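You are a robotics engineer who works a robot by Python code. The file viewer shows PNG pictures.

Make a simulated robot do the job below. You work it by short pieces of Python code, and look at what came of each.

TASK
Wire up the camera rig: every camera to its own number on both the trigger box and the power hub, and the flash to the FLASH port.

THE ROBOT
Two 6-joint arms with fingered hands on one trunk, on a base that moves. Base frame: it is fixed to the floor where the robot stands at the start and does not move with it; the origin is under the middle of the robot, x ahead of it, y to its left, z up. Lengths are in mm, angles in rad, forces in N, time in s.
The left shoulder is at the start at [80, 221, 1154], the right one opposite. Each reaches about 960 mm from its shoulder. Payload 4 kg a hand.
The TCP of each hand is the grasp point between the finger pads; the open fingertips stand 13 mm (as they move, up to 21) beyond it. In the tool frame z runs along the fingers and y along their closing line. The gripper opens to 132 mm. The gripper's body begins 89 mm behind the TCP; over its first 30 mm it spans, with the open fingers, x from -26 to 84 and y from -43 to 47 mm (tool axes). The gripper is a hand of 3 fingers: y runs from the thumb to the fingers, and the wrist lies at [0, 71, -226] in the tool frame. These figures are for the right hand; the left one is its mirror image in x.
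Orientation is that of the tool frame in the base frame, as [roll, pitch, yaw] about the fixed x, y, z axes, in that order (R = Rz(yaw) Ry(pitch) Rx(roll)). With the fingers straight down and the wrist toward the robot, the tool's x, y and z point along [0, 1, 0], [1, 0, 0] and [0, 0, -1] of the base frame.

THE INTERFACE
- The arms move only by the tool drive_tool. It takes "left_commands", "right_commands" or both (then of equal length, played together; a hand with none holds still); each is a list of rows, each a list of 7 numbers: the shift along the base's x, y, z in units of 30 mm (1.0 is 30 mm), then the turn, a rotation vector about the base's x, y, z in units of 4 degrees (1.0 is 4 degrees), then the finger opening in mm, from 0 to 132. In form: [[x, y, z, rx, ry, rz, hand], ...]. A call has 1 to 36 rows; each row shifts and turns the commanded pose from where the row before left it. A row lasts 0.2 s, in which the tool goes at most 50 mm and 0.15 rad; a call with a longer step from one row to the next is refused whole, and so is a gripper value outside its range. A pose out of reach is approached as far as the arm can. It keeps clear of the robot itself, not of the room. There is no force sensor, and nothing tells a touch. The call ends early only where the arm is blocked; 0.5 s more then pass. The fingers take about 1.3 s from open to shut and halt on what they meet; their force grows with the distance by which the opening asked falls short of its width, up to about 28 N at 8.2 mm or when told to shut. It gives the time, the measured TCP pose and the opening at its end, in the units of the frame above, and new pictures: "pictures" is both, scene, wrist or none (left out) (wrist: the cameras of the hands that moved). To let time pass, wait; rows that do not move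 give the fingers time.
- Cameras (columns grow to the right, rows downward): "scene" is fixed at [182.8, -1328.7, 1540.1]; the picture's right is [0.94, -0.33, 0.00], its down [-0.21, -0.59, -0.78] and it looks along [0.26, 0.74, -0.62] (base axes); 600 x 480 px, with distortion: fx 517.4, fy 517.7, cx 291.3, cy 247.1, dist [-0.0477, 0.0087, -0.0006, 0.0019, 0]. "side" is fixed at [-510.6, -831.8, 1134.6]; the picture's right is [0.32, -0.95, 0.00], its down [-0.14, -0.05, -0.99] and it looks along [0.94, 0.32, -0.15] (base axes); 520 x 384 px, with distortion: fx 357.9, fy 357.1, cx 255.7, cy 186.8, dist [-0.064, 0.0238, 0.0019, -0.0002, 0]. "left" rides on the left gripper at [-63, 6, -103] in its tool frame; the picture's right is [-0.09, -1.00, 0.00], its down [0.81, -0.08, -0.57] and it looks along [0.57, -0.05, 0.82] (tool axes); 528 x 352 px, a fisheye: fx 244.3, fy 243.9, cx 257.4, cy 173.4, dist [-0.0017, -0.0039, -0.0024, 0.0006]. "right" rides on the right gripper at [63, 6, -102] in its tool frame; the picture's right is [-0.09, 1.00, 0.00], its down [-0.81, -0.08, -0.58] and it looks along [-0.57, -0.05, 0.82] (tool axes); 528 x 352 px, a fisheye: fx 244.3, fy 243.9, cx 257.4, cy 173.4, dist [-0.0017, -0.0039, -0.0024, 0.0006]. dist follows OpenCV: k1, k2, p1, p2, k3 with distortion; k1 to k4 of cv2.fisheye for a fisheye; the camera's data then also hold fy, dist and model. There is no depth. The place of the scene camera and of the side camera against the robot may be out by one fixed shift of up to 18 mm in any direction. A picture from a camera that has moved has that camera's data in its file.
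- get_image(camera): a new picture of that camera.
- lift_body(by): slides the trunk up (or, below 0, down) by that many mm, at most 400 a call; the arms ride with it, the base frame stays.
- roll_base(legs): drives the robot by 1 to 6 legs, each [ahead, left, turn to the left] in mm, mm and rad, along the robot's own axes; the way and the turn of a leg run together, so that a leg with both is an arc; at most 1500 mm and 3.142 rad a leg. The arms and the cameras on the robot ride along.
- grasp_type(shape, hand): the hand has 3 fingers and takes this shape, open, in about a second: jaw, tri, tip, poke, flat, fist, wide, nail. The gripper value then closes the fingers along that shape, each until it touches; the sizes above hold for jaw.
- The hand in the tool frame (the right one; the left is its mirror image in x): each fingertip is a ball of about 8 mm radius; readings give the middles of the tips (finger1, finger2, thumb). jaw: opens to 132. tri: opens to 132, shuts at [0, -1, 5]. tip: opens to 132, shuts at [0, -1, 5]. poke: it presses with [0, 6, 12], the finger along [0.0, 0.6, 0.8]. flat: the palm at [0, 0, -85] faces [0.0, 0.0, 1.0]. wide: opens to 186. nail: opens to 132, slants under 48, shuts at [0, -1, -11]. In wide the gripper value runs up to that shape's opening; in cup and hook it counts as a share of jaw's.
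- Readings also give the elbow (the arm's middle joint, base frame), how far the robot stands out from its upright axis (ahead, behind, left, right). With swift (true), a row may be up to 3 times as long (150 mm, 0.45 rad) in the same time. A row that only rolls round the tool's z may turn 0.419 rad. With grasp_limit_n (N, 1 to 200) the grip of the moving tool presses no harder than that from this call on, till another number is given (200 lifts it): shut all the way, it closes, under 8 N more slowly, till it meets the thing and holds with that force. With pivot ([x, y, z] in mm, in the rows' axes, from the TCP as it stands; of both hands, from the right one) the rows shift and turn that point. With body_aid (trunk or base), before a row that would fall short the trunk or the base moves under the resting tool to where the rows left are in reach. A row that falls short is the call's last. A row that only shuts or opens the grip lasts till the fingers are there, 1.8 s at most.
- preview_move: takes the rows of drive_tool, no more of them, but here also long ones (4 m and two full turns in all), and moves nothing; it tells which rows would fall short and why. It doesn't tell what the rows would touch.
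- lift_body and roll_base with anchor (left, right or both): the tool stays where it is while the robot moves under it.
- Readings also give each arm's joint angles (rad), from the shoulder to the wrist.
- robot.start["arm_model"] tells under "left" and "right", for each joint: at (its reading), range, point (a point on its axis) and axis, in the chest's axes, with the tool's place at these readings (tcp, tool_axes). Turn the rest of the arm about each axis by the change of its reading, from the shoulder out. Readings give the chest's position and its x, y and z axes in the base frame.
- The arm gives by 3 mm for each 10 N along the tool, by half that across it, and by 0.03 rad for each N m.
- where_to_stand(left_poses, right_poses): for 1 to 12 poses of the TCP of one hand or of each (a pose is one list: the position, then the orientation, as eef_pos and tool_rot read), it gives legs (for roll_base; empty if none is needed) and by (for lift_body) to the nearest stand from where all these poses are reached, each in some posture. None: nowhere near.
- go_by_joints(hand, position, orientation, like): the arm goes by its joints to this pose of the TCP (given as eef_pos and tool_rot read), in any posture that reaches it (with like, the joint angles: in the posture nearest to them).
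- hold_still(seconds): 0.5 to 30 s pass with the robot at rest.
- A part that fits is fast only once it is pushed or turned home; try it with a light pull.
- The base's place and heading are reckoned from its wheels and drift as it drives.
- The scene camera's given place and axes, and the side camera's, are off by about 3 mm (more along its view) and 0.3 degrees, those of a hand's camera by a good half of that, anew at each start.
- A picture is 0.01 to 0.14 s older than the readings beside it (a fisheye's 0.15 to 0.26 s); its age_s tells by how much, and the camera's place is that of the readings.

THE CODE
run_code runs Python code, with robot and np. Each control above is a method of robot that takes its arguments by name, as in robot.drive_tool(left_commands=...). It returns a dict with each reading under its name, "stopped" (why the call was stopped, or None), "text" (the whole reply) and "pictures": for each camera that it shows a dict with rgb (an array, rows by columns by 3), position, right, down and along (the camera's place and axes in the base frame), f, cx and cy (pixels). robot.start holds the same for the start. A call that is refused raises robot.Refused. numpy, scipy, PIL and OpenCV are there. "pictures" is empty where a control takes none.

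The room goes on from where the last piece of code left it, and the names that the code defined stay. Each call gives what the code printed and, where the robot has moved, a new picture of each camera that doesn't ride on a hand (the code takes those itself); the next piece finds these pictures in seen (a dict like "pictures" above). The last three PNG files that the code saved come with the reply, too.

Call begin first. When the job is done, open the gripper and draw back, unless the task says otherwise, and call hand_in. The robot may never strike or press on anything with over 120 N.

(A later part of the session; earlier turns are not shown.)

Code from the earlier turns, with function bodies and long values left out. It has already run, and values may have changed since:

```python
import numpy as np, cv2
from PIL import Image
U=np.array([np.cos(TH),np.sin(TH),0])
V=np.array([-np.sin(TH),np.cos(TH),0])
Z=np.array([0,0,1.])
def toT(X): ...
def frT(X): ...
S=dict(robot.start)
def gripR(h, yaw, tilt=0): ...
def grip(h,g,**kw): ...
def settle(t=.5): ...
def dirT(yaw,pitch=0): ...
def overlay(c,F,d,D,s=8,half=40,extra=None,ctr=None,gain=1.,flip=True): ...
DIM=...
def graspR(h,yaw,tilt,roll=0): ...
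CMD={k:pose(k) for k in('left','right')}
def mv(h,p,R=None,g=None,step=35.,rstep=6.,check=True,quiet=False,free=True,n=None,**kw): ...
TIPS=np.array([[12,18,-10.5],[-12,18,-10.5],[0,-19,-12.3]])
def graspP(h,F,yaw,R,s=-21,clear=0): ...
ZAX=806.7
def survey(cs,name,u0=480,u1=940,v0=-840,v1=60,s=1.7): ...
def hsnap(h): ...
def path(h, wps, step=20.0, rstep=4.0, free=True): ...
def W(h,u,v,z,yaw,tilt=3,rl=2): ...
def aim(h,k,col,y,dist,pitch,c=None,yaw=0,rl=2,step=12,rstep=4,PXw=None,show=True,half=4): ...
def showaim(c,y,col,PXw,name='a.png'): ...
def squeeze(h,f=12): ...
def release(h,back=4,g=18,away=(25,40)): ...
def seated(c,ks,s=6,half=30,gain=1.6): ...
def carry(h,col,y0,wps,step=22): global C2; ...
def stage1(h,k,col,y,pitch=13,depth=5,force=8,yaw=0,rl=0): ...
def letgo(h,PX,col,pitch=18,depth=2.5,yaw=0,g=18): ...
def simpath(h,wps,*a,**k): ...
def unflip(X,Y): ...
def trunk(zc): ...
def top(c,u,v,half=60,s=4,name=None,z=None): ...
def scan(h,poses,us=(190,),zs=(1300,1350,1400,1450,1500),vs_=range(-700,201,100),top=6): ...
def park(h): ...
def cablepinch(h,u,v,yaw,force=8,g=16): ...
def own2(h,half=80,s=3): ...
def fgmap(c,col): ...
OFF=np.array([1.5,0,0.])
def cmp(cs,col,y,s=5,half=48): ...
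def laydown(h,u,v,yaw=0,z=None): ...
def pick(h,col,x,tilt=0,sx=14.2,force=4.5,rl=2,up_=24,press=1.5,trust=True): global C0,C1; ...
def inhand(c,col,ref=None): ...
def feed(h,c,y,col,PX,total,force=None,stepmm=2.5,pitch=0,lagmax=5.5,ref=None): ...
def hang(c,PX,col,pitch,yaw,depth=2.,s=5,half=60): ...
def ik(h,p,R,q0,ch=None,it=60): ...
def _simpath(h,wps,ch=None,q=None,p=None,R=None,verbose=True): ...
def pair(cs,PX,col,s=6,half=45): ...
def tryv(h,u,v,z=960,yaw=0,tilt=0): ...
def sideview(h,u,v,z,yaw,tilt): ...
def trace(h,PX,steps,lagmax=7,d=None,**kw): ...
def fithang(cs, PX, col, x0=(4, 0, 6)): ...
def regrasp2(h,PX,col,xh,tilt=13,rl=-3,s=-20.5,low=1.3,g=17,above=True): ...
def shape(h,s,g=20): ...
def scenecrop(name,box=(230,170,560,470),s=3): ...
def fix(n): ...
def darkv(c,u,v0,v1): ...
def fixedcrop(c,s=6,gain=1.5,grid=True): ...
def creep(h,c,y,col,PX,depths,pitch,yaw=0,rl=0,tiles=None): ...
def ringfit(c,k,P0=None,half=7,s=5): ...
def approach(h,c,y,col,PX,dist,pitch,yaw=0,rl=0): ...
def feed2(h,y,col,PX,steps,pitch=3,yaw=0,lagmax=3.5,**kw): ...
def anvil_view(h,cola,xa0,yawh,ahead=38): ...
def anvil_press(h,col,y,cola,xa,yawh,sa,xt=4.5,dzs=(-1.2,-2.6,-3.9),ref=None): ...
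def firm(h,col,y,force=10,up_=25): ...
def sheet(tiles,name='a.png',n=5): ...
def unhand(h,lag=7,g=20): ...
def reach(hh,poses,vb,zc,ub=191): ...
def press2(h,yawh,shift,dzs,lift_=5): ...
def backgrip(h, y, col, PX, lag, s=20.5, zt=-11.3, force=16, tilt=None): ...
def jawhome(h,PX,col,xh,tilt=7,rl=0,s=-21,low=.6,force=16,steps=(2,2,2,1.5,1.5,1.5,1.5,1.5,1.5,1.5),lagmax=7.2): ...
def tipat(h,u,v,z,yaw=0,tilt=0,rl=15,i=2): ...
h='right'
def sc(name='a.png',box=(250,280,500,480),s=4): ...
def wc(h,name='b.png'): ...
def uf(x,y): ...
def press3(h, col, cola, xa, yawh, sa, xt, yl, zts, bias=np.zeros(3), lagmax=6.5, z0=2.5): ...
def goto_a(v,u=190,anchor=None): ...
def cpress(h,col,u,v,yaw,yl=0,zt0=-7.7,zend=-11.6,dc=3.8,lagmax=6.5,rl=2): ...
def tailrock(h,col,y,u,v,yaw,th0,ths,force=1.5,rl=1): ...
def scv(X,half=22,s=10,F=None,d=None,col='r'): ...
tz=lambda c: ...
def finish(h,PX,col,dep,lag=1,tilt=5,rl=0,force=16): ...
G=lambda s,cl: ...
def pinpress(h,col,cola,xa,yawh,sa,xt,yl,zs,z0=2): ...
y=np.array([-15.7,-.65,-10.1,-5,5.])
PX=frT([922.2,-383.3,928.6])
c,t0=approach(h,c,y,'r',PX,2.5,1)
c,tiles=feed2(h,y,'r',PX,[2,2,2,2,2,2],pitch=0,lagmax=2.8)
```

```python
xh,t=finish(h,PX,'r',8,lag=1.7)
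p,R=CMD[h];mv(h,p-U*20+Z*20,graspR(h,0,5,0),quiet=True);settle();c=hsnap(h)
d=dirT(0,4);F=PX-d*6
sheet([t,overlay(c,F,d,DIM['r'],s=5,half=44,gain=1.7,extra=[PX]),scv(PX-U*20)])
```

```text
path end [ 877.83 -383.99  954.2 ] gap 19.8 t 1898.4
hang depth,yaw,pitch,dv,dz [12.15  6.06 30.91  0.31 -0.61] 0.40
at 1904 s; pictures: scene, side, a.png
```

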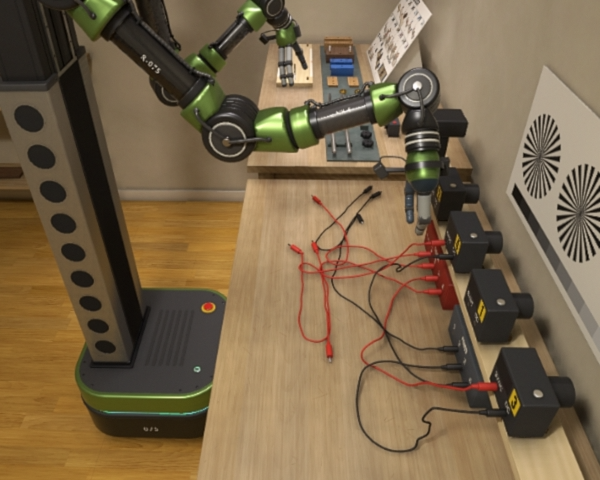

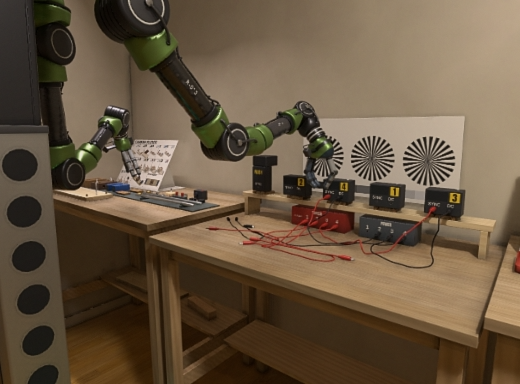

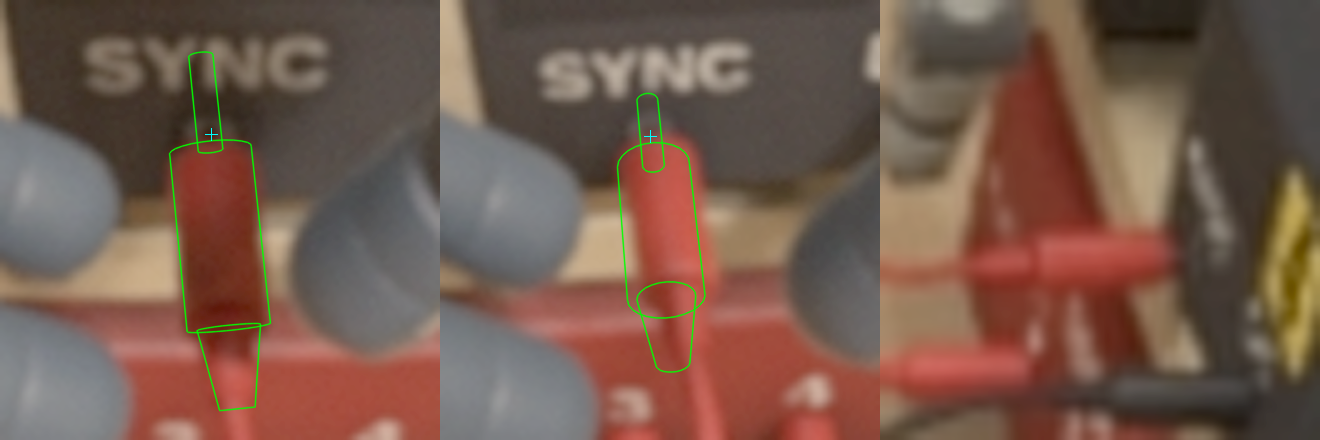

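```python
lag,tiles=jawhome(h,PX,'r',[8,1,4.5],tilt=5);sheet(tiles)
```

```text
path end [ 895.11 -383.91  930.5 ] gap 20.1 t 1905.6
  regrasp err [ 0.22 -0.63 -0.06] cmd-pose [-0.16  0.44  0.11]
  gap 7.0 [[11.6, 10.5, 5.1], [-12.0, 11.9, 5.8], [0.7, -11.2, 3.2]]
  cmd -25.2 tcp -27.9 lag [ 2.7 -0.   1.1] gap 7.0
  cmd -23.2 tcp -26.7 lag [3.5 1.4 0.6] gap 7.0
  cmd -21.2 tcp -25.3 lag [4.  1.6 1.4] gap 7.0
  cmd -19.7 tcp -24.5 lag [4.7 0.5 0. ] gap 7.0
  cmd -18.2 tcp -21.8 lag [ 3.6  1.1 -0.2] gap 7.0
  cmd -16.7 tcp -20.3 lag [3.5 1.3 2.3] gap 7.0
  cmd -15.2 tcp -19.8 lag [4.6 1.3 2.1] gap 7.0
  cmd -13.7 tcp -18.4 lag [4.6 0.9 0.4] gap 7.0
  cmd -12.2 tcp -18.0 lag [5.8 1.  0.5] gap 7.0
  cmd -10.7 tcp -17.5 lag [6.8 1.2 1.1] gap 6.7
  gap 6.7 [[11.6, 10.5, 5.1], [-12.0, 11.9, 5.8], [0.7, -11.2, 3.2]]
at 1917 s; pictures: scene, side, a.png
```

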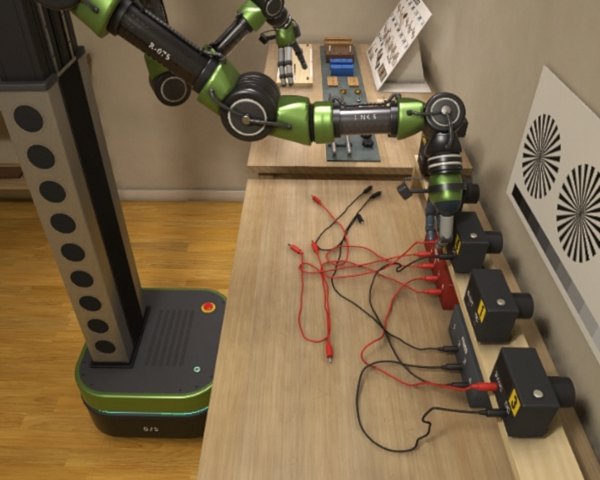

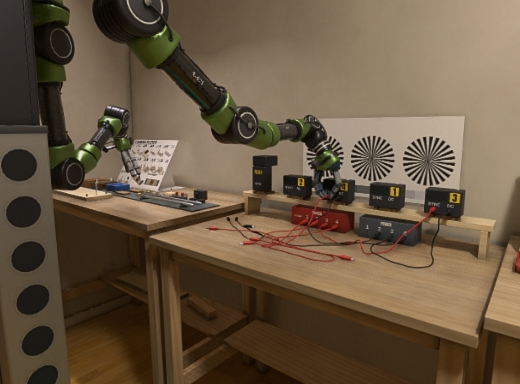

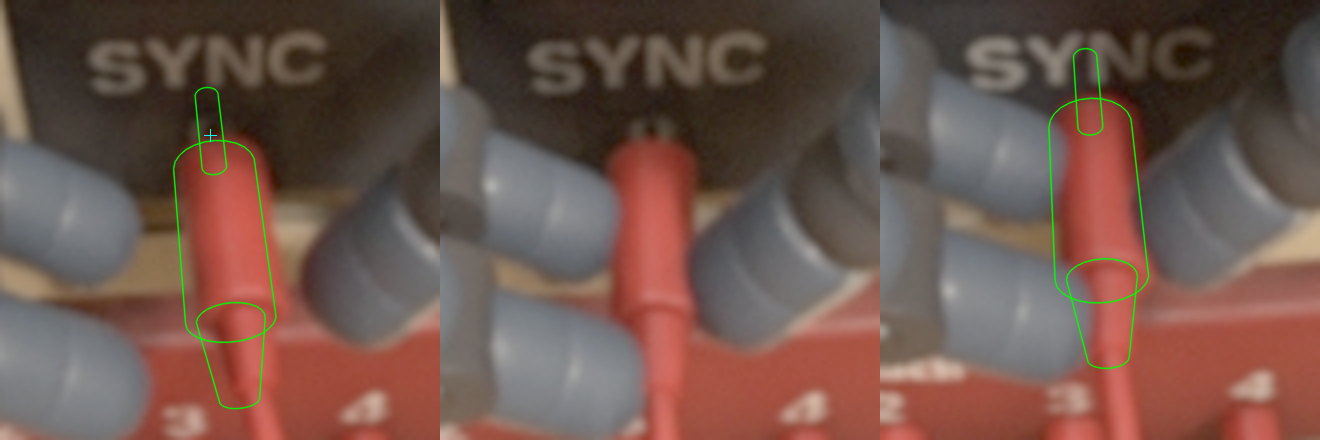

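```python
unhand(h,lag=6.8);settle();c=hsnap(h);t=seated(c,['S4'])
mv(h,frT([790,-330,975]),gripR(h,0,12),quiet=True);t.append(cv2.resize(scv(PX-U*20-V*20,half=30,s=6),(360,360)));shape(h,'nail',132)
cs=[]
tryv(h,740,-300,900,0,5);tryv(h,670,-330,880,0,0);tryv(h,690,-480,900,0,0);tryv(h,740,-170,880,20,0);tryv(h,660,-160,860,30,0)
mv(h,frT([650,-420,960]),gripR(h,20,15),quiet=True)
tryv('left',790,40,880,-20,0);tryv('left',690,20,880,-30,0)
park('left')
survey(cs,'a.png',u0=560,u1=930,v0=-680,v1=60,s=2.2);sheet(t,'b.png')
```

```text
path end [ 875.15 -384.25  970.7 ] gap 18.7 t 1921.8
at 1949 s; pictures: scene, side, a.png, b.png
```

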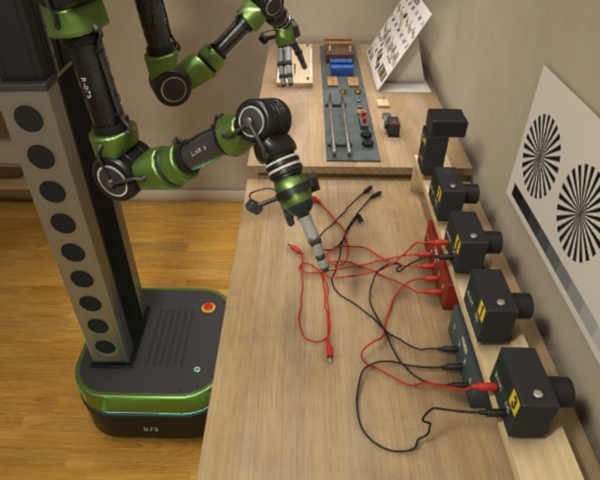

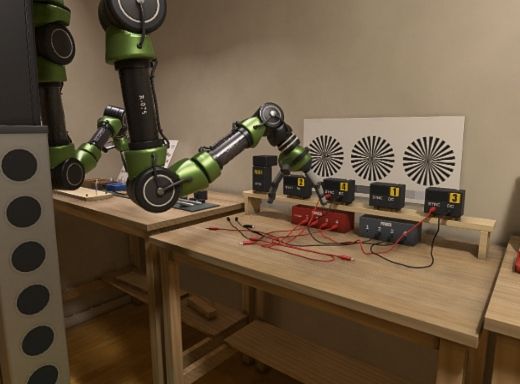

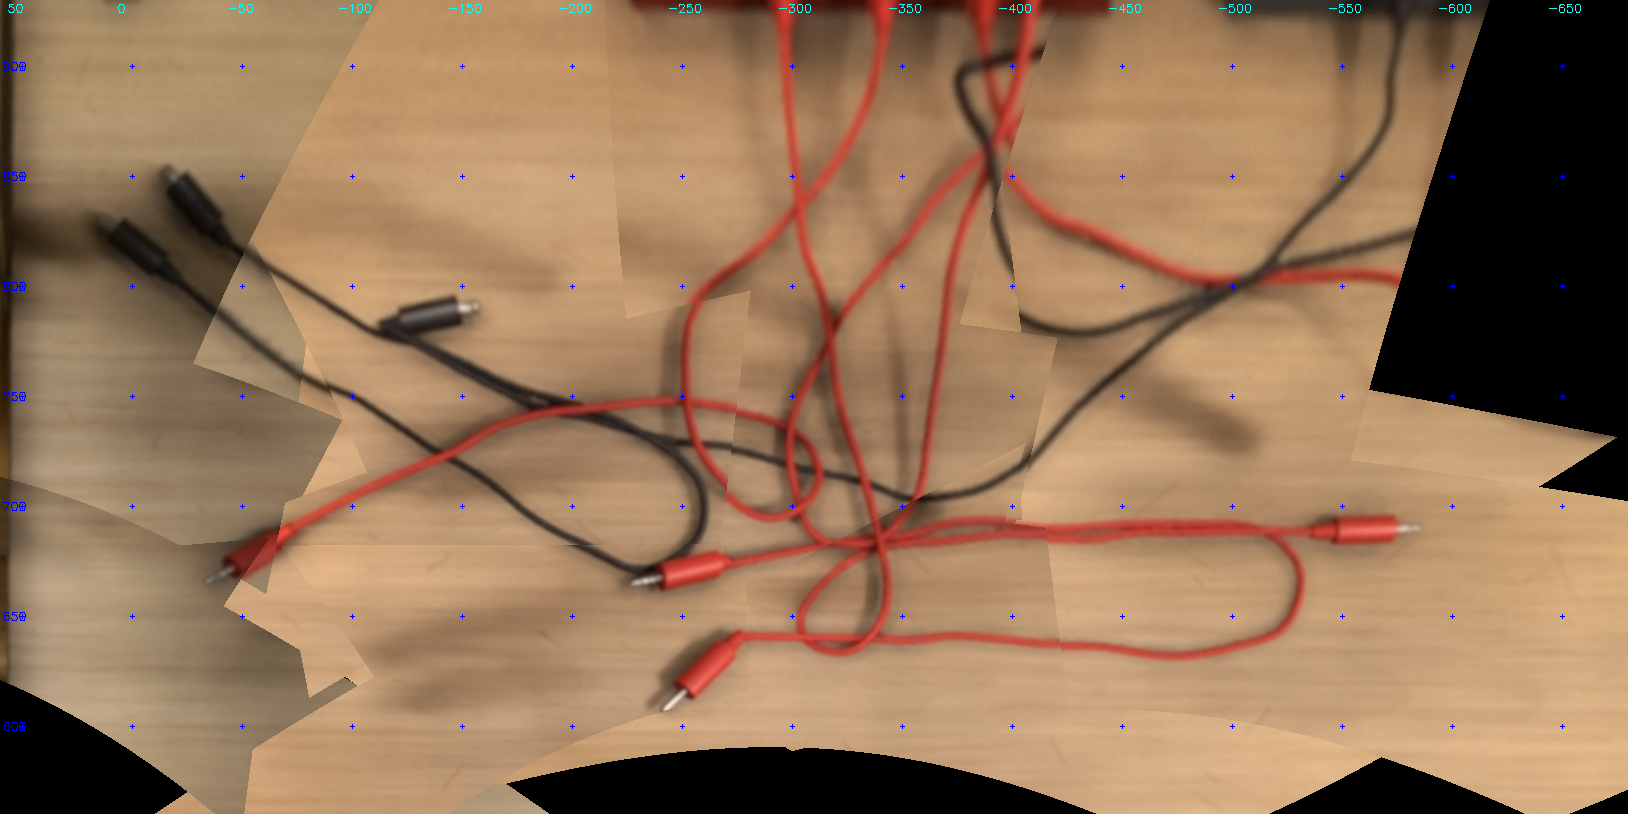

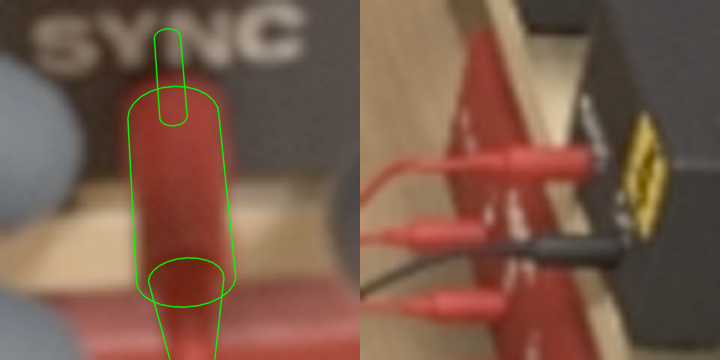

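```python
R=graspR(h,0,0,1)
mv(h,graspP(h,frT([680,-530,ZAX]),0,R,s=0,clear=28),R,g=14,quiet=True)
if S[h+'_finger_gap']>17: grip(h,14)
settle();c=hsnap(h)
im=top(c,660,-520,half=60,s=5,z=803.5)
p=graspP(h,frT([662,-531,ZAX]),0,R,s=0)
for tp in TIPS*[1,.85,1]:
    q=toT(p+R@tp);cv2.circle(im,(int((-520+60-q[1])*5),int((660+60-q[0])*5)),40,(0,255,0),1)
Image.fromarray(im).save('a.png')
```

```text
at 1952 s; pictures: scene, side, a.png
```

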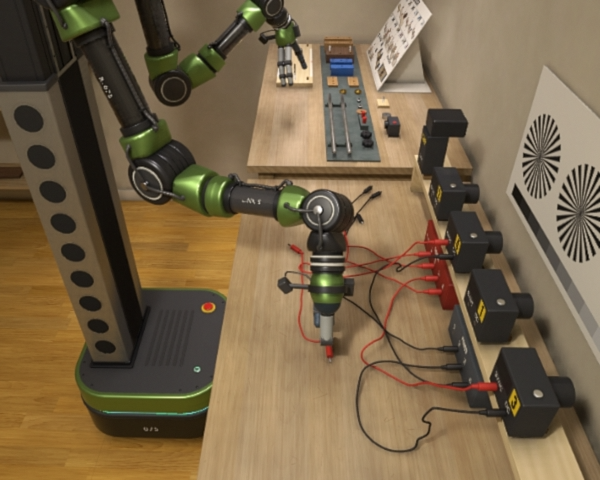

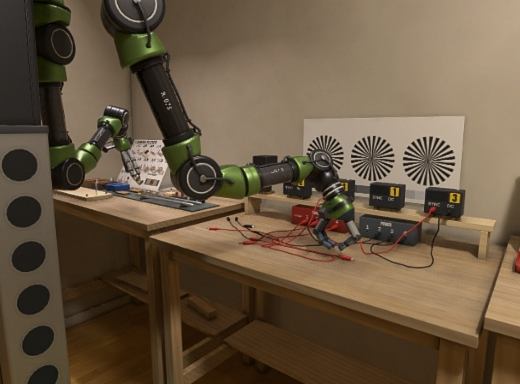

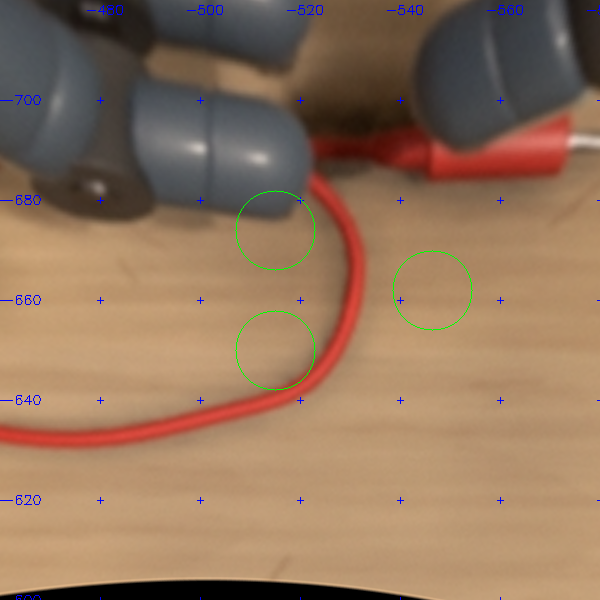

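```python
cablepinch(h,664,-528,0,force=6,g=14)
path(h,[W(h,655,-535,812,0,0,1),W(h,610,-600,815,-10,0,1)],step=8);settle()
c=wc(h);s_=sc('a.png',box=(240,220,420,420),s=5)
```

```text
right at [ 664.37 -527.47  798.6 ] err [ 0.37 -0.35  0.41] [-0.16  0.17 -0.  ] gap 13.8 t 1953.3
path end [ 610.01 -600.57  815.2 ] gap 0.0 t 1958.2
at 1959 s; pictures: scene, side, b.png, a.png
```

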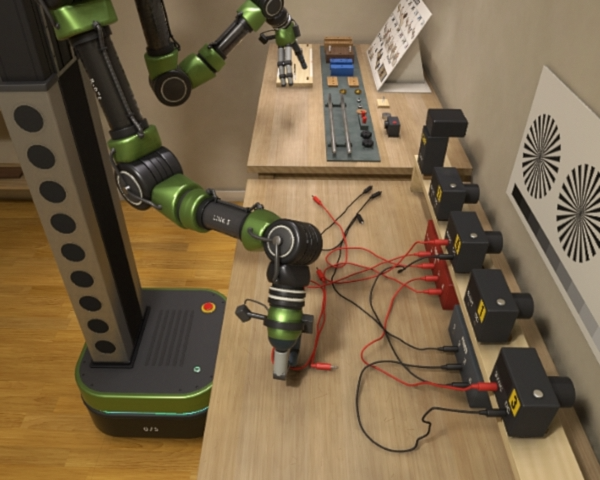

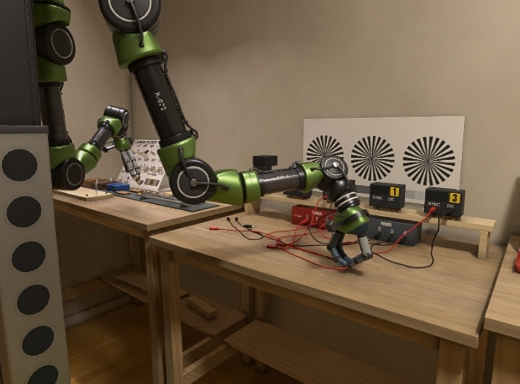

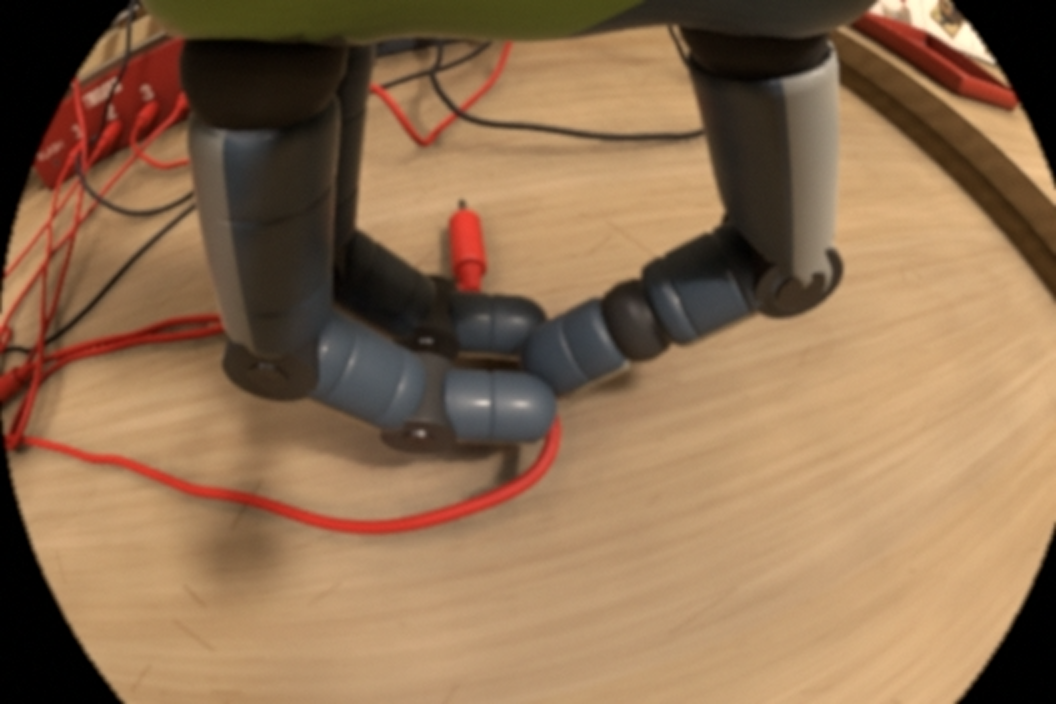

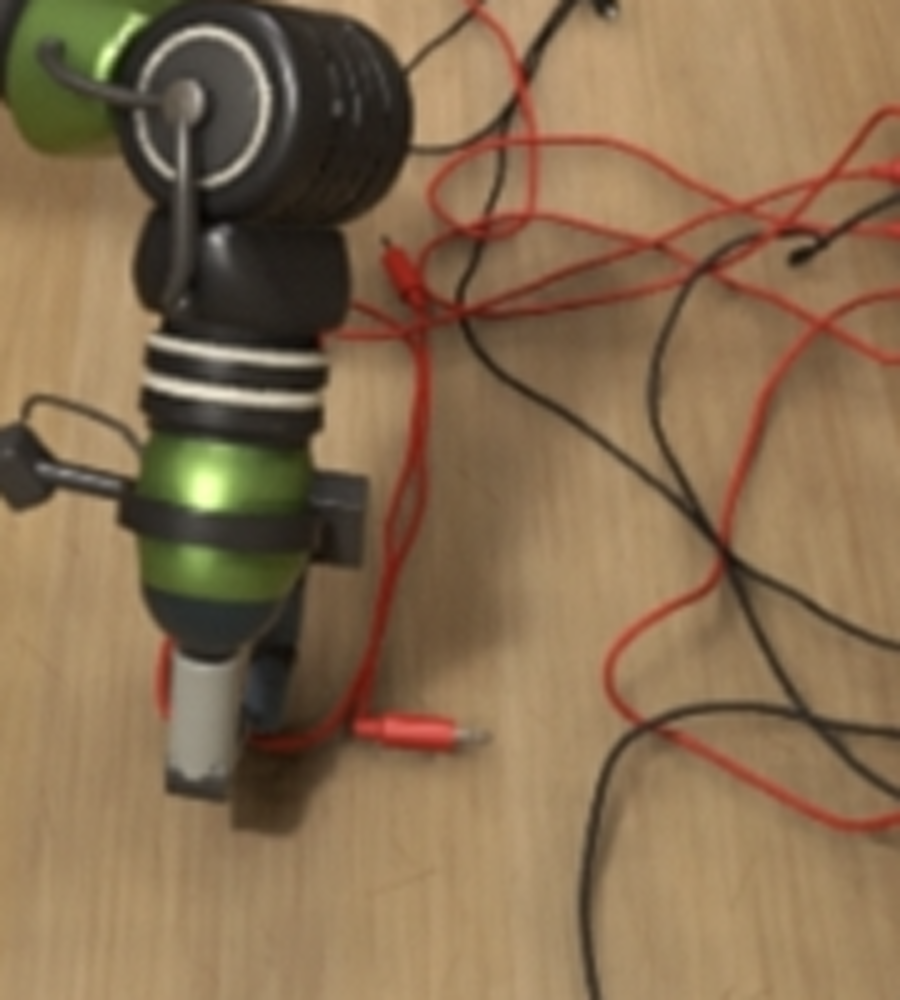

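```python
path(h,[W(h,565,-640,840,-15,0,1),W(h,545,-680,845,-20,0,1)],step=8);settle()
c=wc(h);s_=sc('a.png',box=(220,240,400,440),s=5)
```

```text
path end [ 545.58 -680.98  845.8 ] gap 0.0 t 1964.7
at 1966 s; pictures: scene, side, b.png, a.png
```

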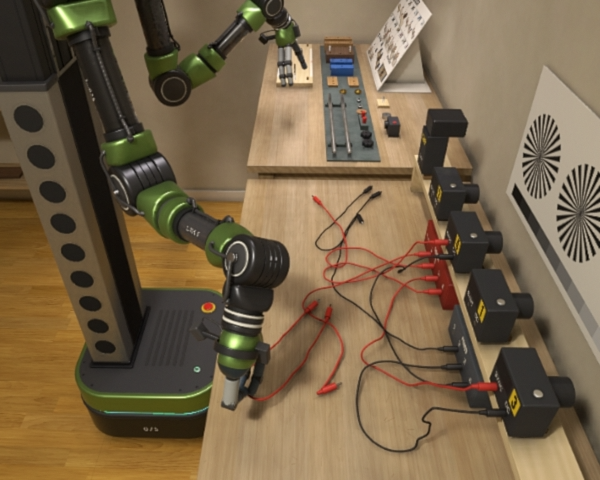

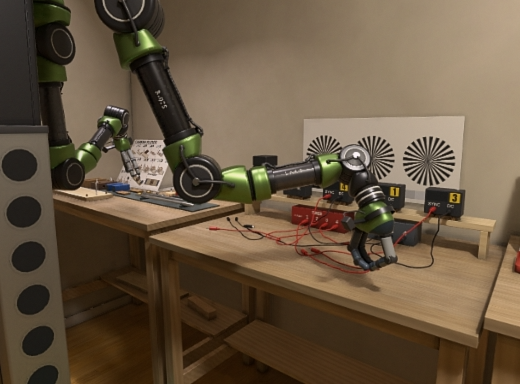

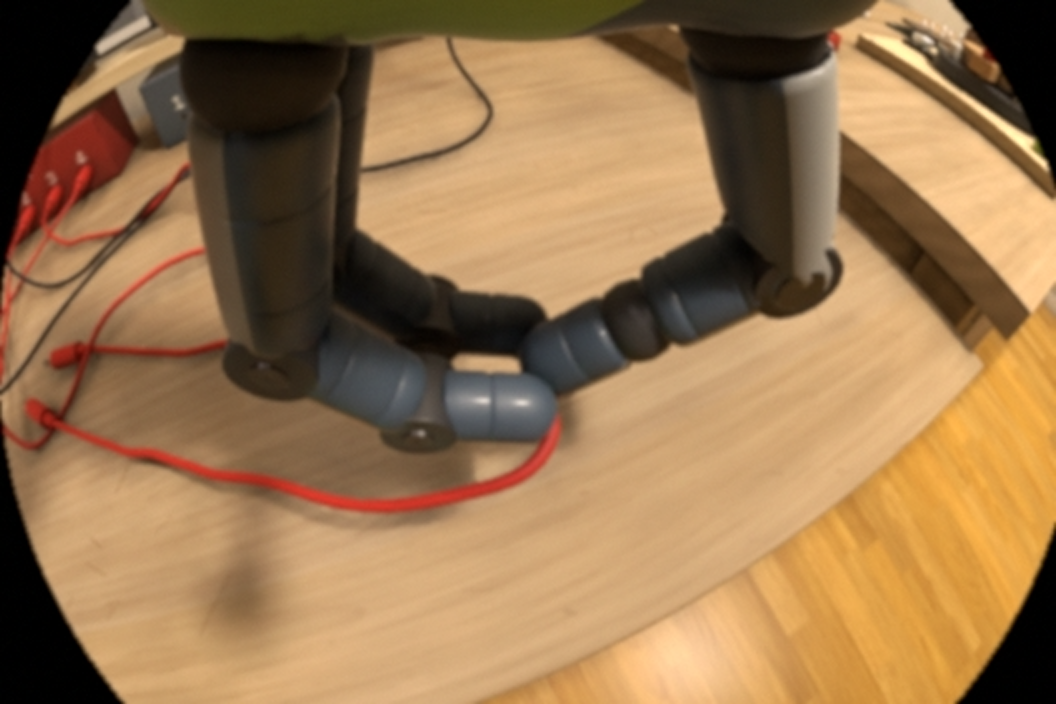

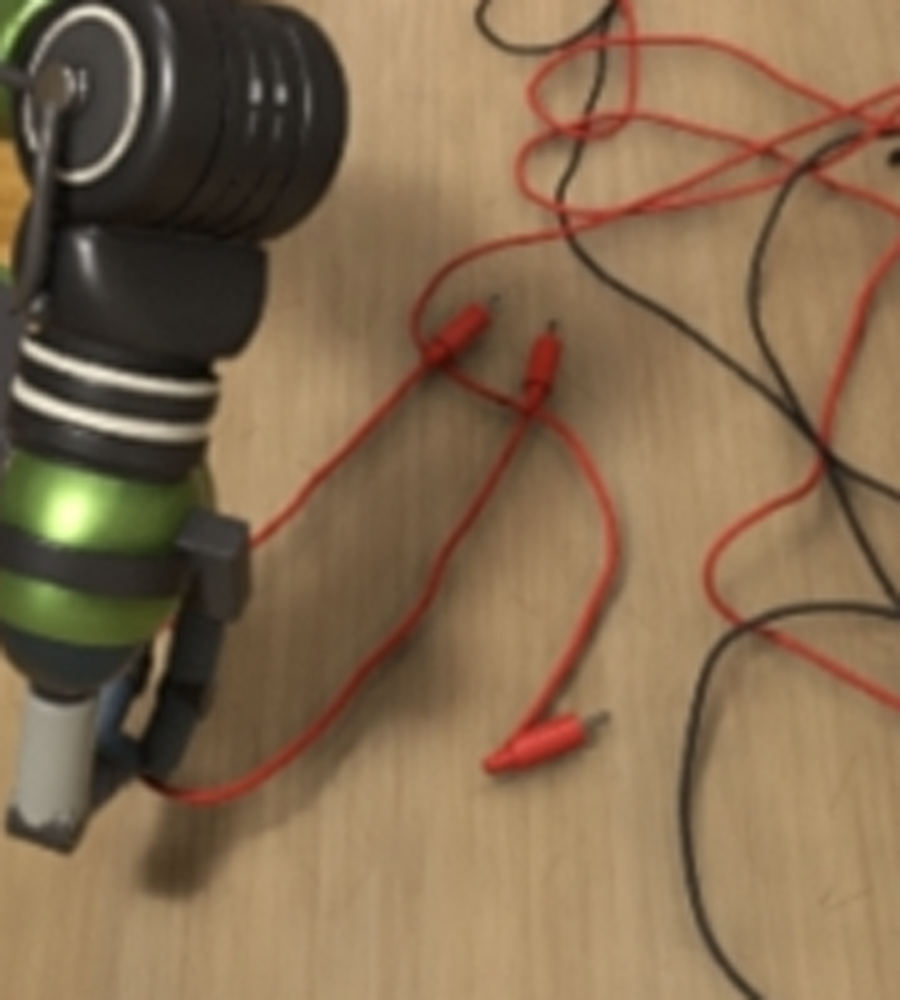

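```python
path(h,[W(h,535,-730,840,-25,0,1),W(h,530,-765,822,-30,0,1)],step=8);settle()
c=wc(h);s_=sc('a.png',box=(200,270,400,470),s=5)
```

```text
path end [ 529.66 -764.53  823.  ] gap 0.0 t 1970.8
at 1972 s; pictures: scene, side, b.png, a.png
```

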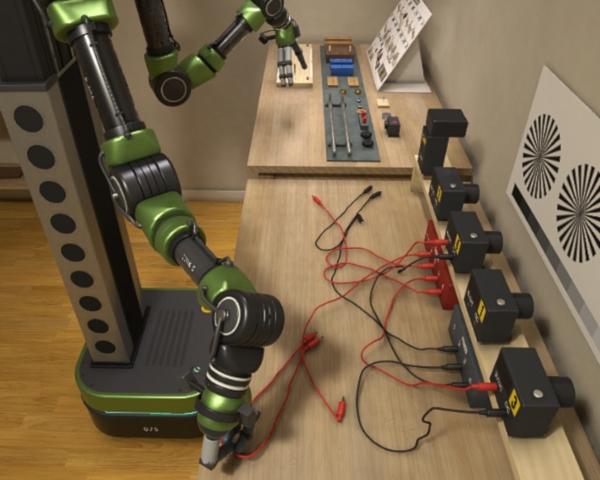

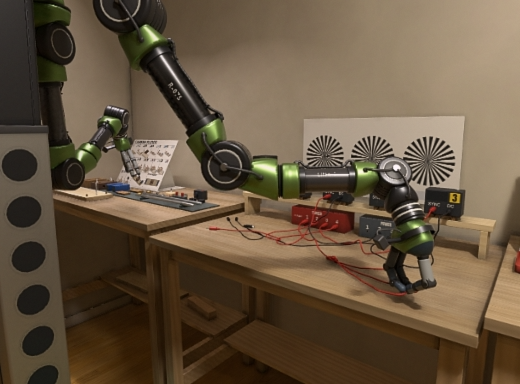

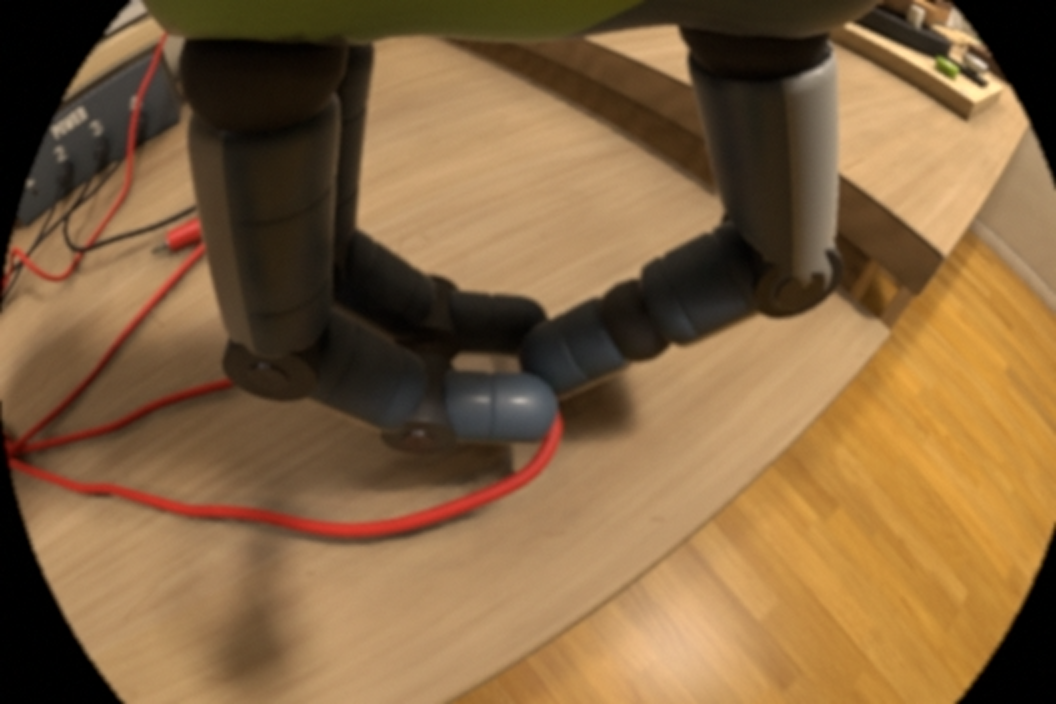

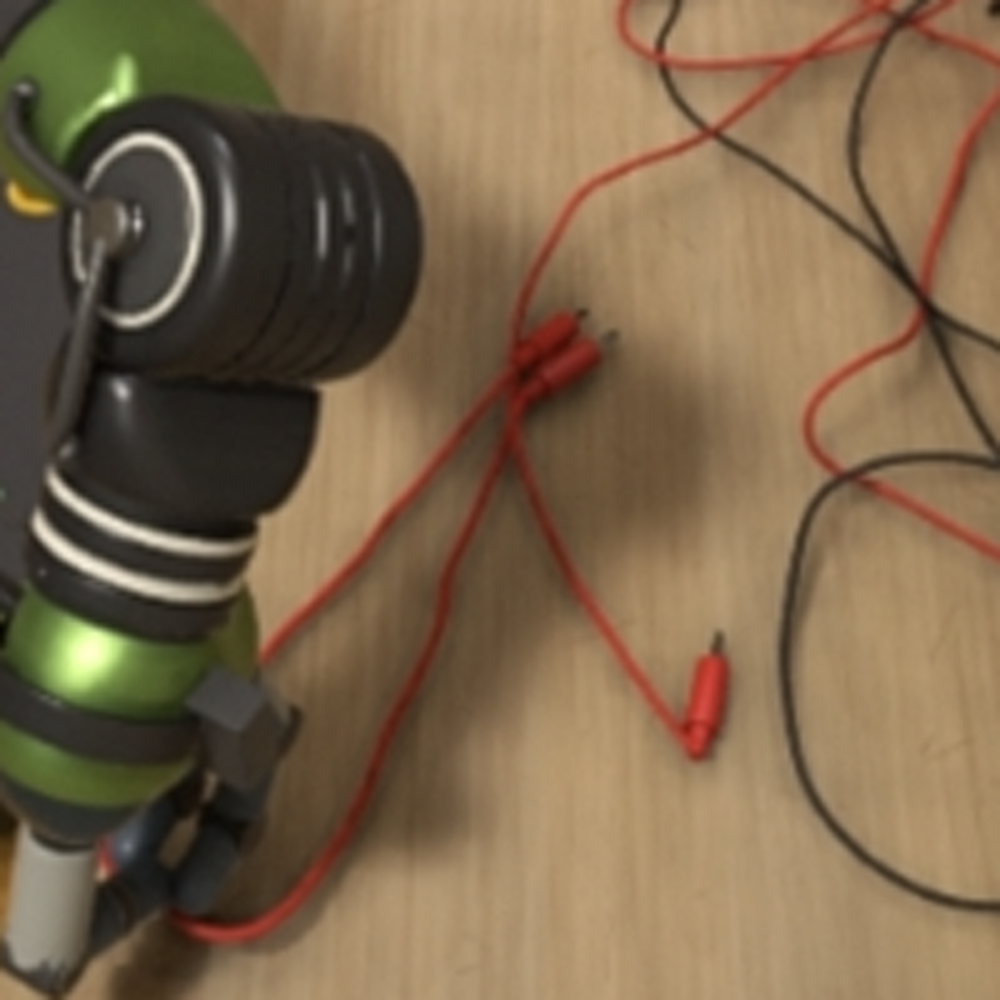

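```python
mv(h,frT([535,-760,808]),step=8,quiet=True);grip(h,24,grasp_limit_n=200)
mv(h,frT([540,-755,860]),quiet=True)
cs=[]
mv(h,frT([590,-620,890]),gripR(h,20,0),g=110,quiet=True);settle(2);cs.append(hsnap(h))
tryv(h,640,-520,880,20,0);tryv(h,680,-640,890,0,0)
survey(cs,'a.png',u0=480,u1=800,v0=-820,v1=-380,s=3)
```

```text
at 1984 s; pictures: scene, side, a.png
```

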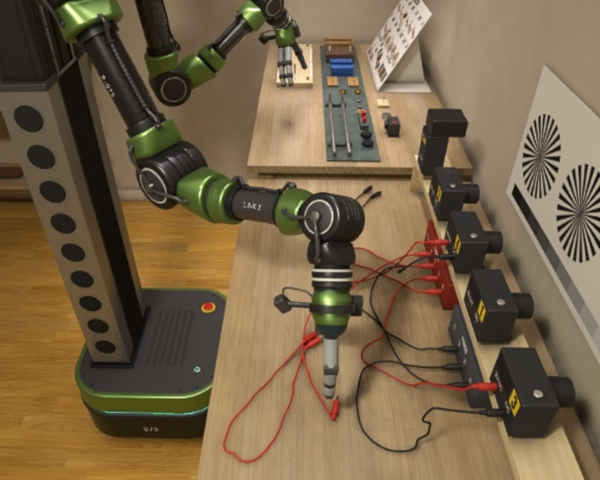

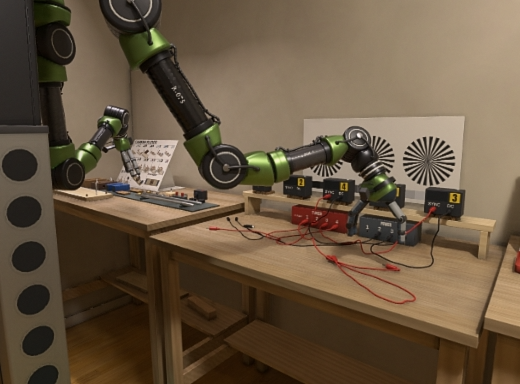

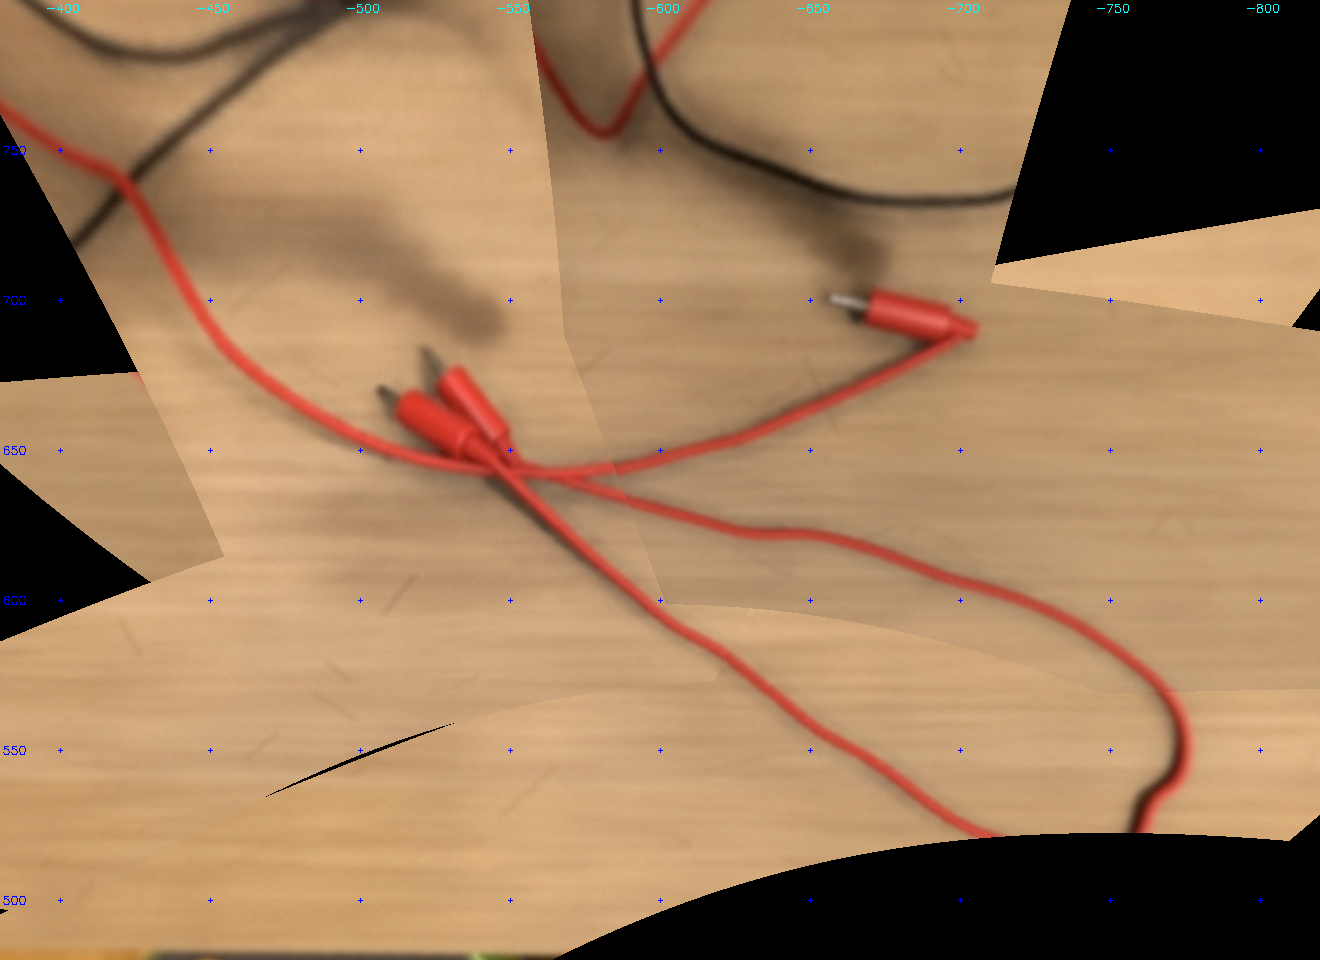

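```python
mv(h,frT([620,-400,930]),gripR(h,20,10),g=14,quiet=True)
r=goto_a(-390,170)
R=graspR(h,48,0,1)
mv(h,graspP(h,frT([610,-583,ZAX]),48,R,s=0,clear=28),R,g=14,quiet=True);settle();c=hsnap(h)
im=top(c,600,-590,half=60,s=5,z=803.5)
p=graspP(h,frT([596,-598,ZAX]),48,R,s=0)
for tp in TIPS*[1,.85,1]:
    q=toT(p+R@tp);cv2.circle(im,(int((-590+60-q[1])*5),int((600+60-q[0])*5)),40,(0,255,0),1)
Image.fromarray(im).save('a.png')
```

```text
base None [ 169.68 -384.06] 0.4891813909081063 [ 620.95 -737.69  928.4 ] [617.44  17.46 990.6 ] 1398.2
at 1992 s; pictures: scene, side, a.png
```

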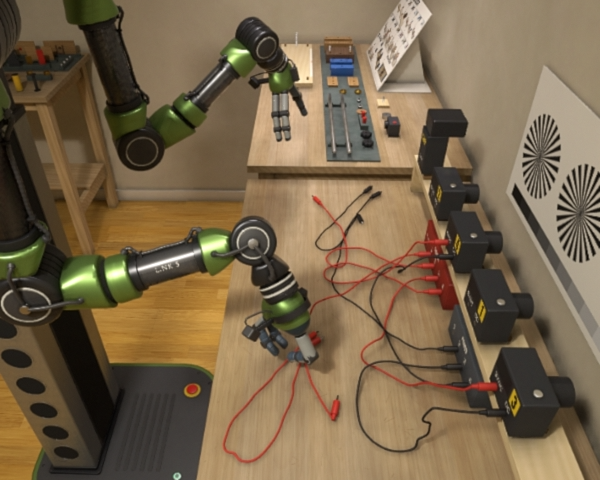

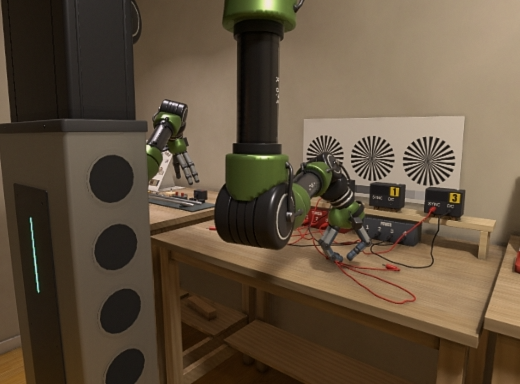

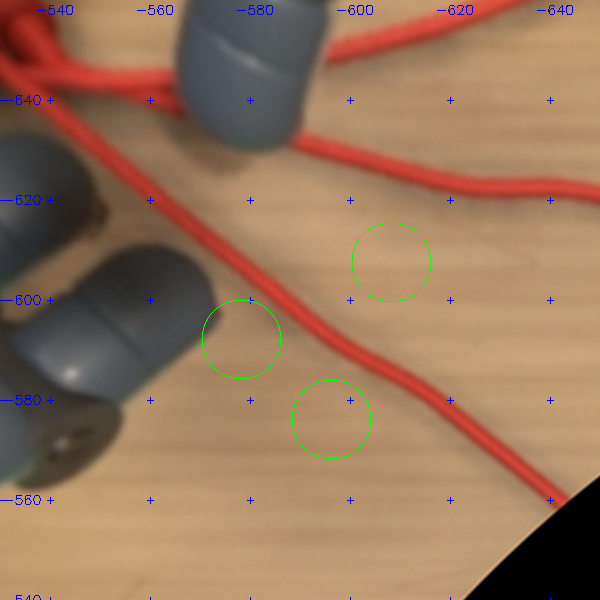

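```python
cablepinch(h,594,-596,52,force=6,g=14)
path(h,[W(h,600,-590,850,52,2,1),W(h,600,-580,905,52,6,1)],step=10);settle()
s_=fix('scene');t0=cv2.resize(s_['rgb'][270:430,210:390],None,fx=3,fy=3,interpolation=cv2.INTER_CUBIC)
path(h,[W(h,570,-510,905,65,6,1),W(h,560,-440,905,75,6,1)],step=12);settle(1)
c=wc(h);s_=fix('scene');t1=cv2.resize(s_['rgb'][270:430,210:390],None,fx=3,fy=3,interpolation=cv2.INTER_CUBIC);sheet([t0,t1])
```

```text
right at [ 592.65 -595.88  799.7 ] err [-0.66 -0.42  1.51] [-0.01  0.09  0.15] gap 13.4 t 1994.2
path end [ 599.87 -579.28  904.4 ] gap 0.2 t 1998.5
path end [ 558.12 -440.07  904.2 ] gap 0.2 t 2002.3
at 2003 s; pictures: scene, side, b.png, a.png
```

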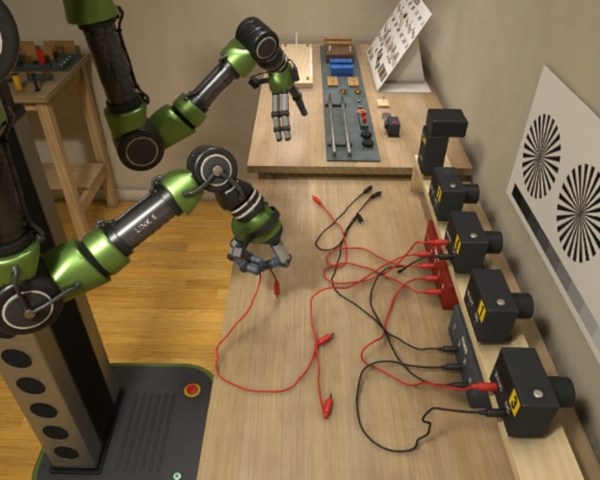

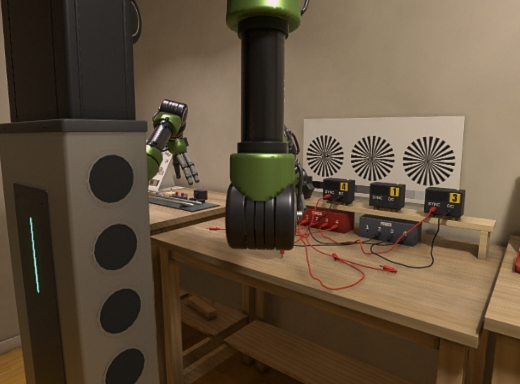

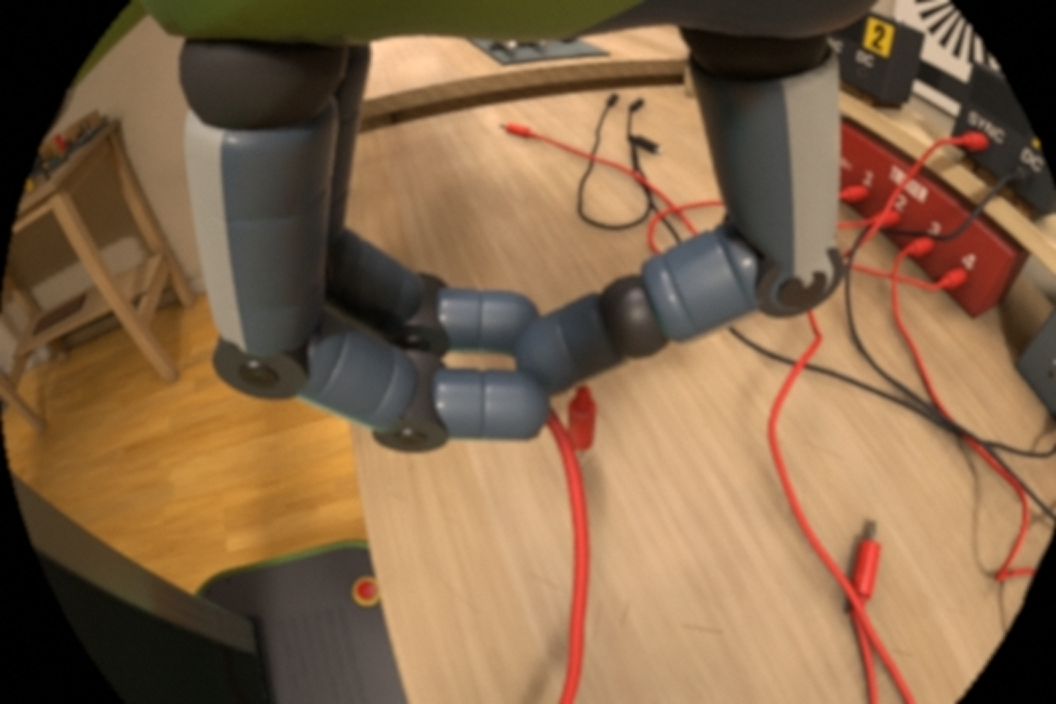

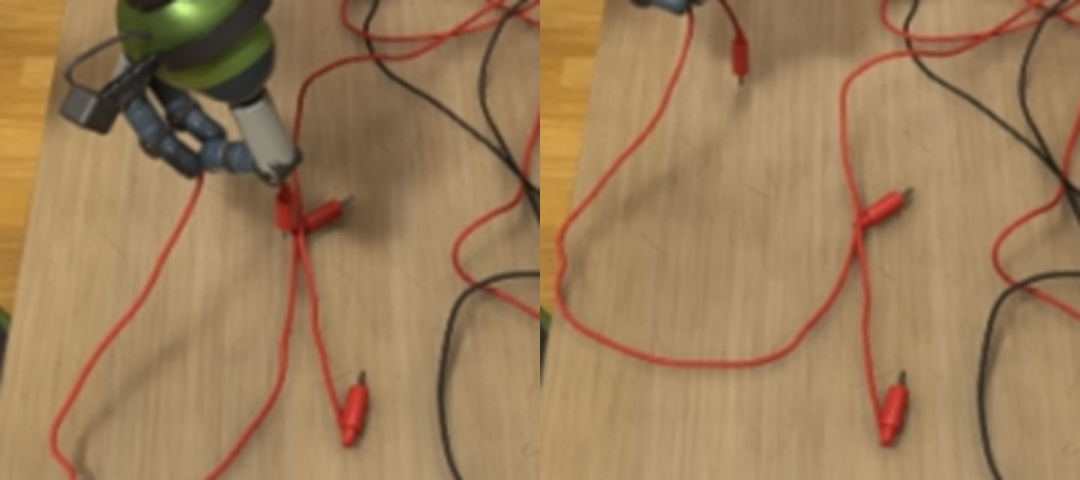

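```python
path(h,[W(h,590,-385,905,80,6,1),W(h,590,-390,888,80,5,1),W(h,590,-410,868,80,4,1),W(h,590,-445,838,80,2,1),W(h,590,-475,808,80,0,1)],step=9);settle()
c=wc(h)
grip(h,24,grasp_limit_n=200);mv(h,frT([590,-470,850]),quiet=True)
mv(h,frT([600,-390,870]),gripR(h,70,0),g=100,quiet=True);settle(3);c=hsnap(h)
top(c,600,-390,half=110,s=4,name='a.png')
```

```text
path end [ 590.52 -473.4   806.8 ] gap 0.2 t 2008.7
at 2015 s; pictures: scene, side, b.png, a.png
```

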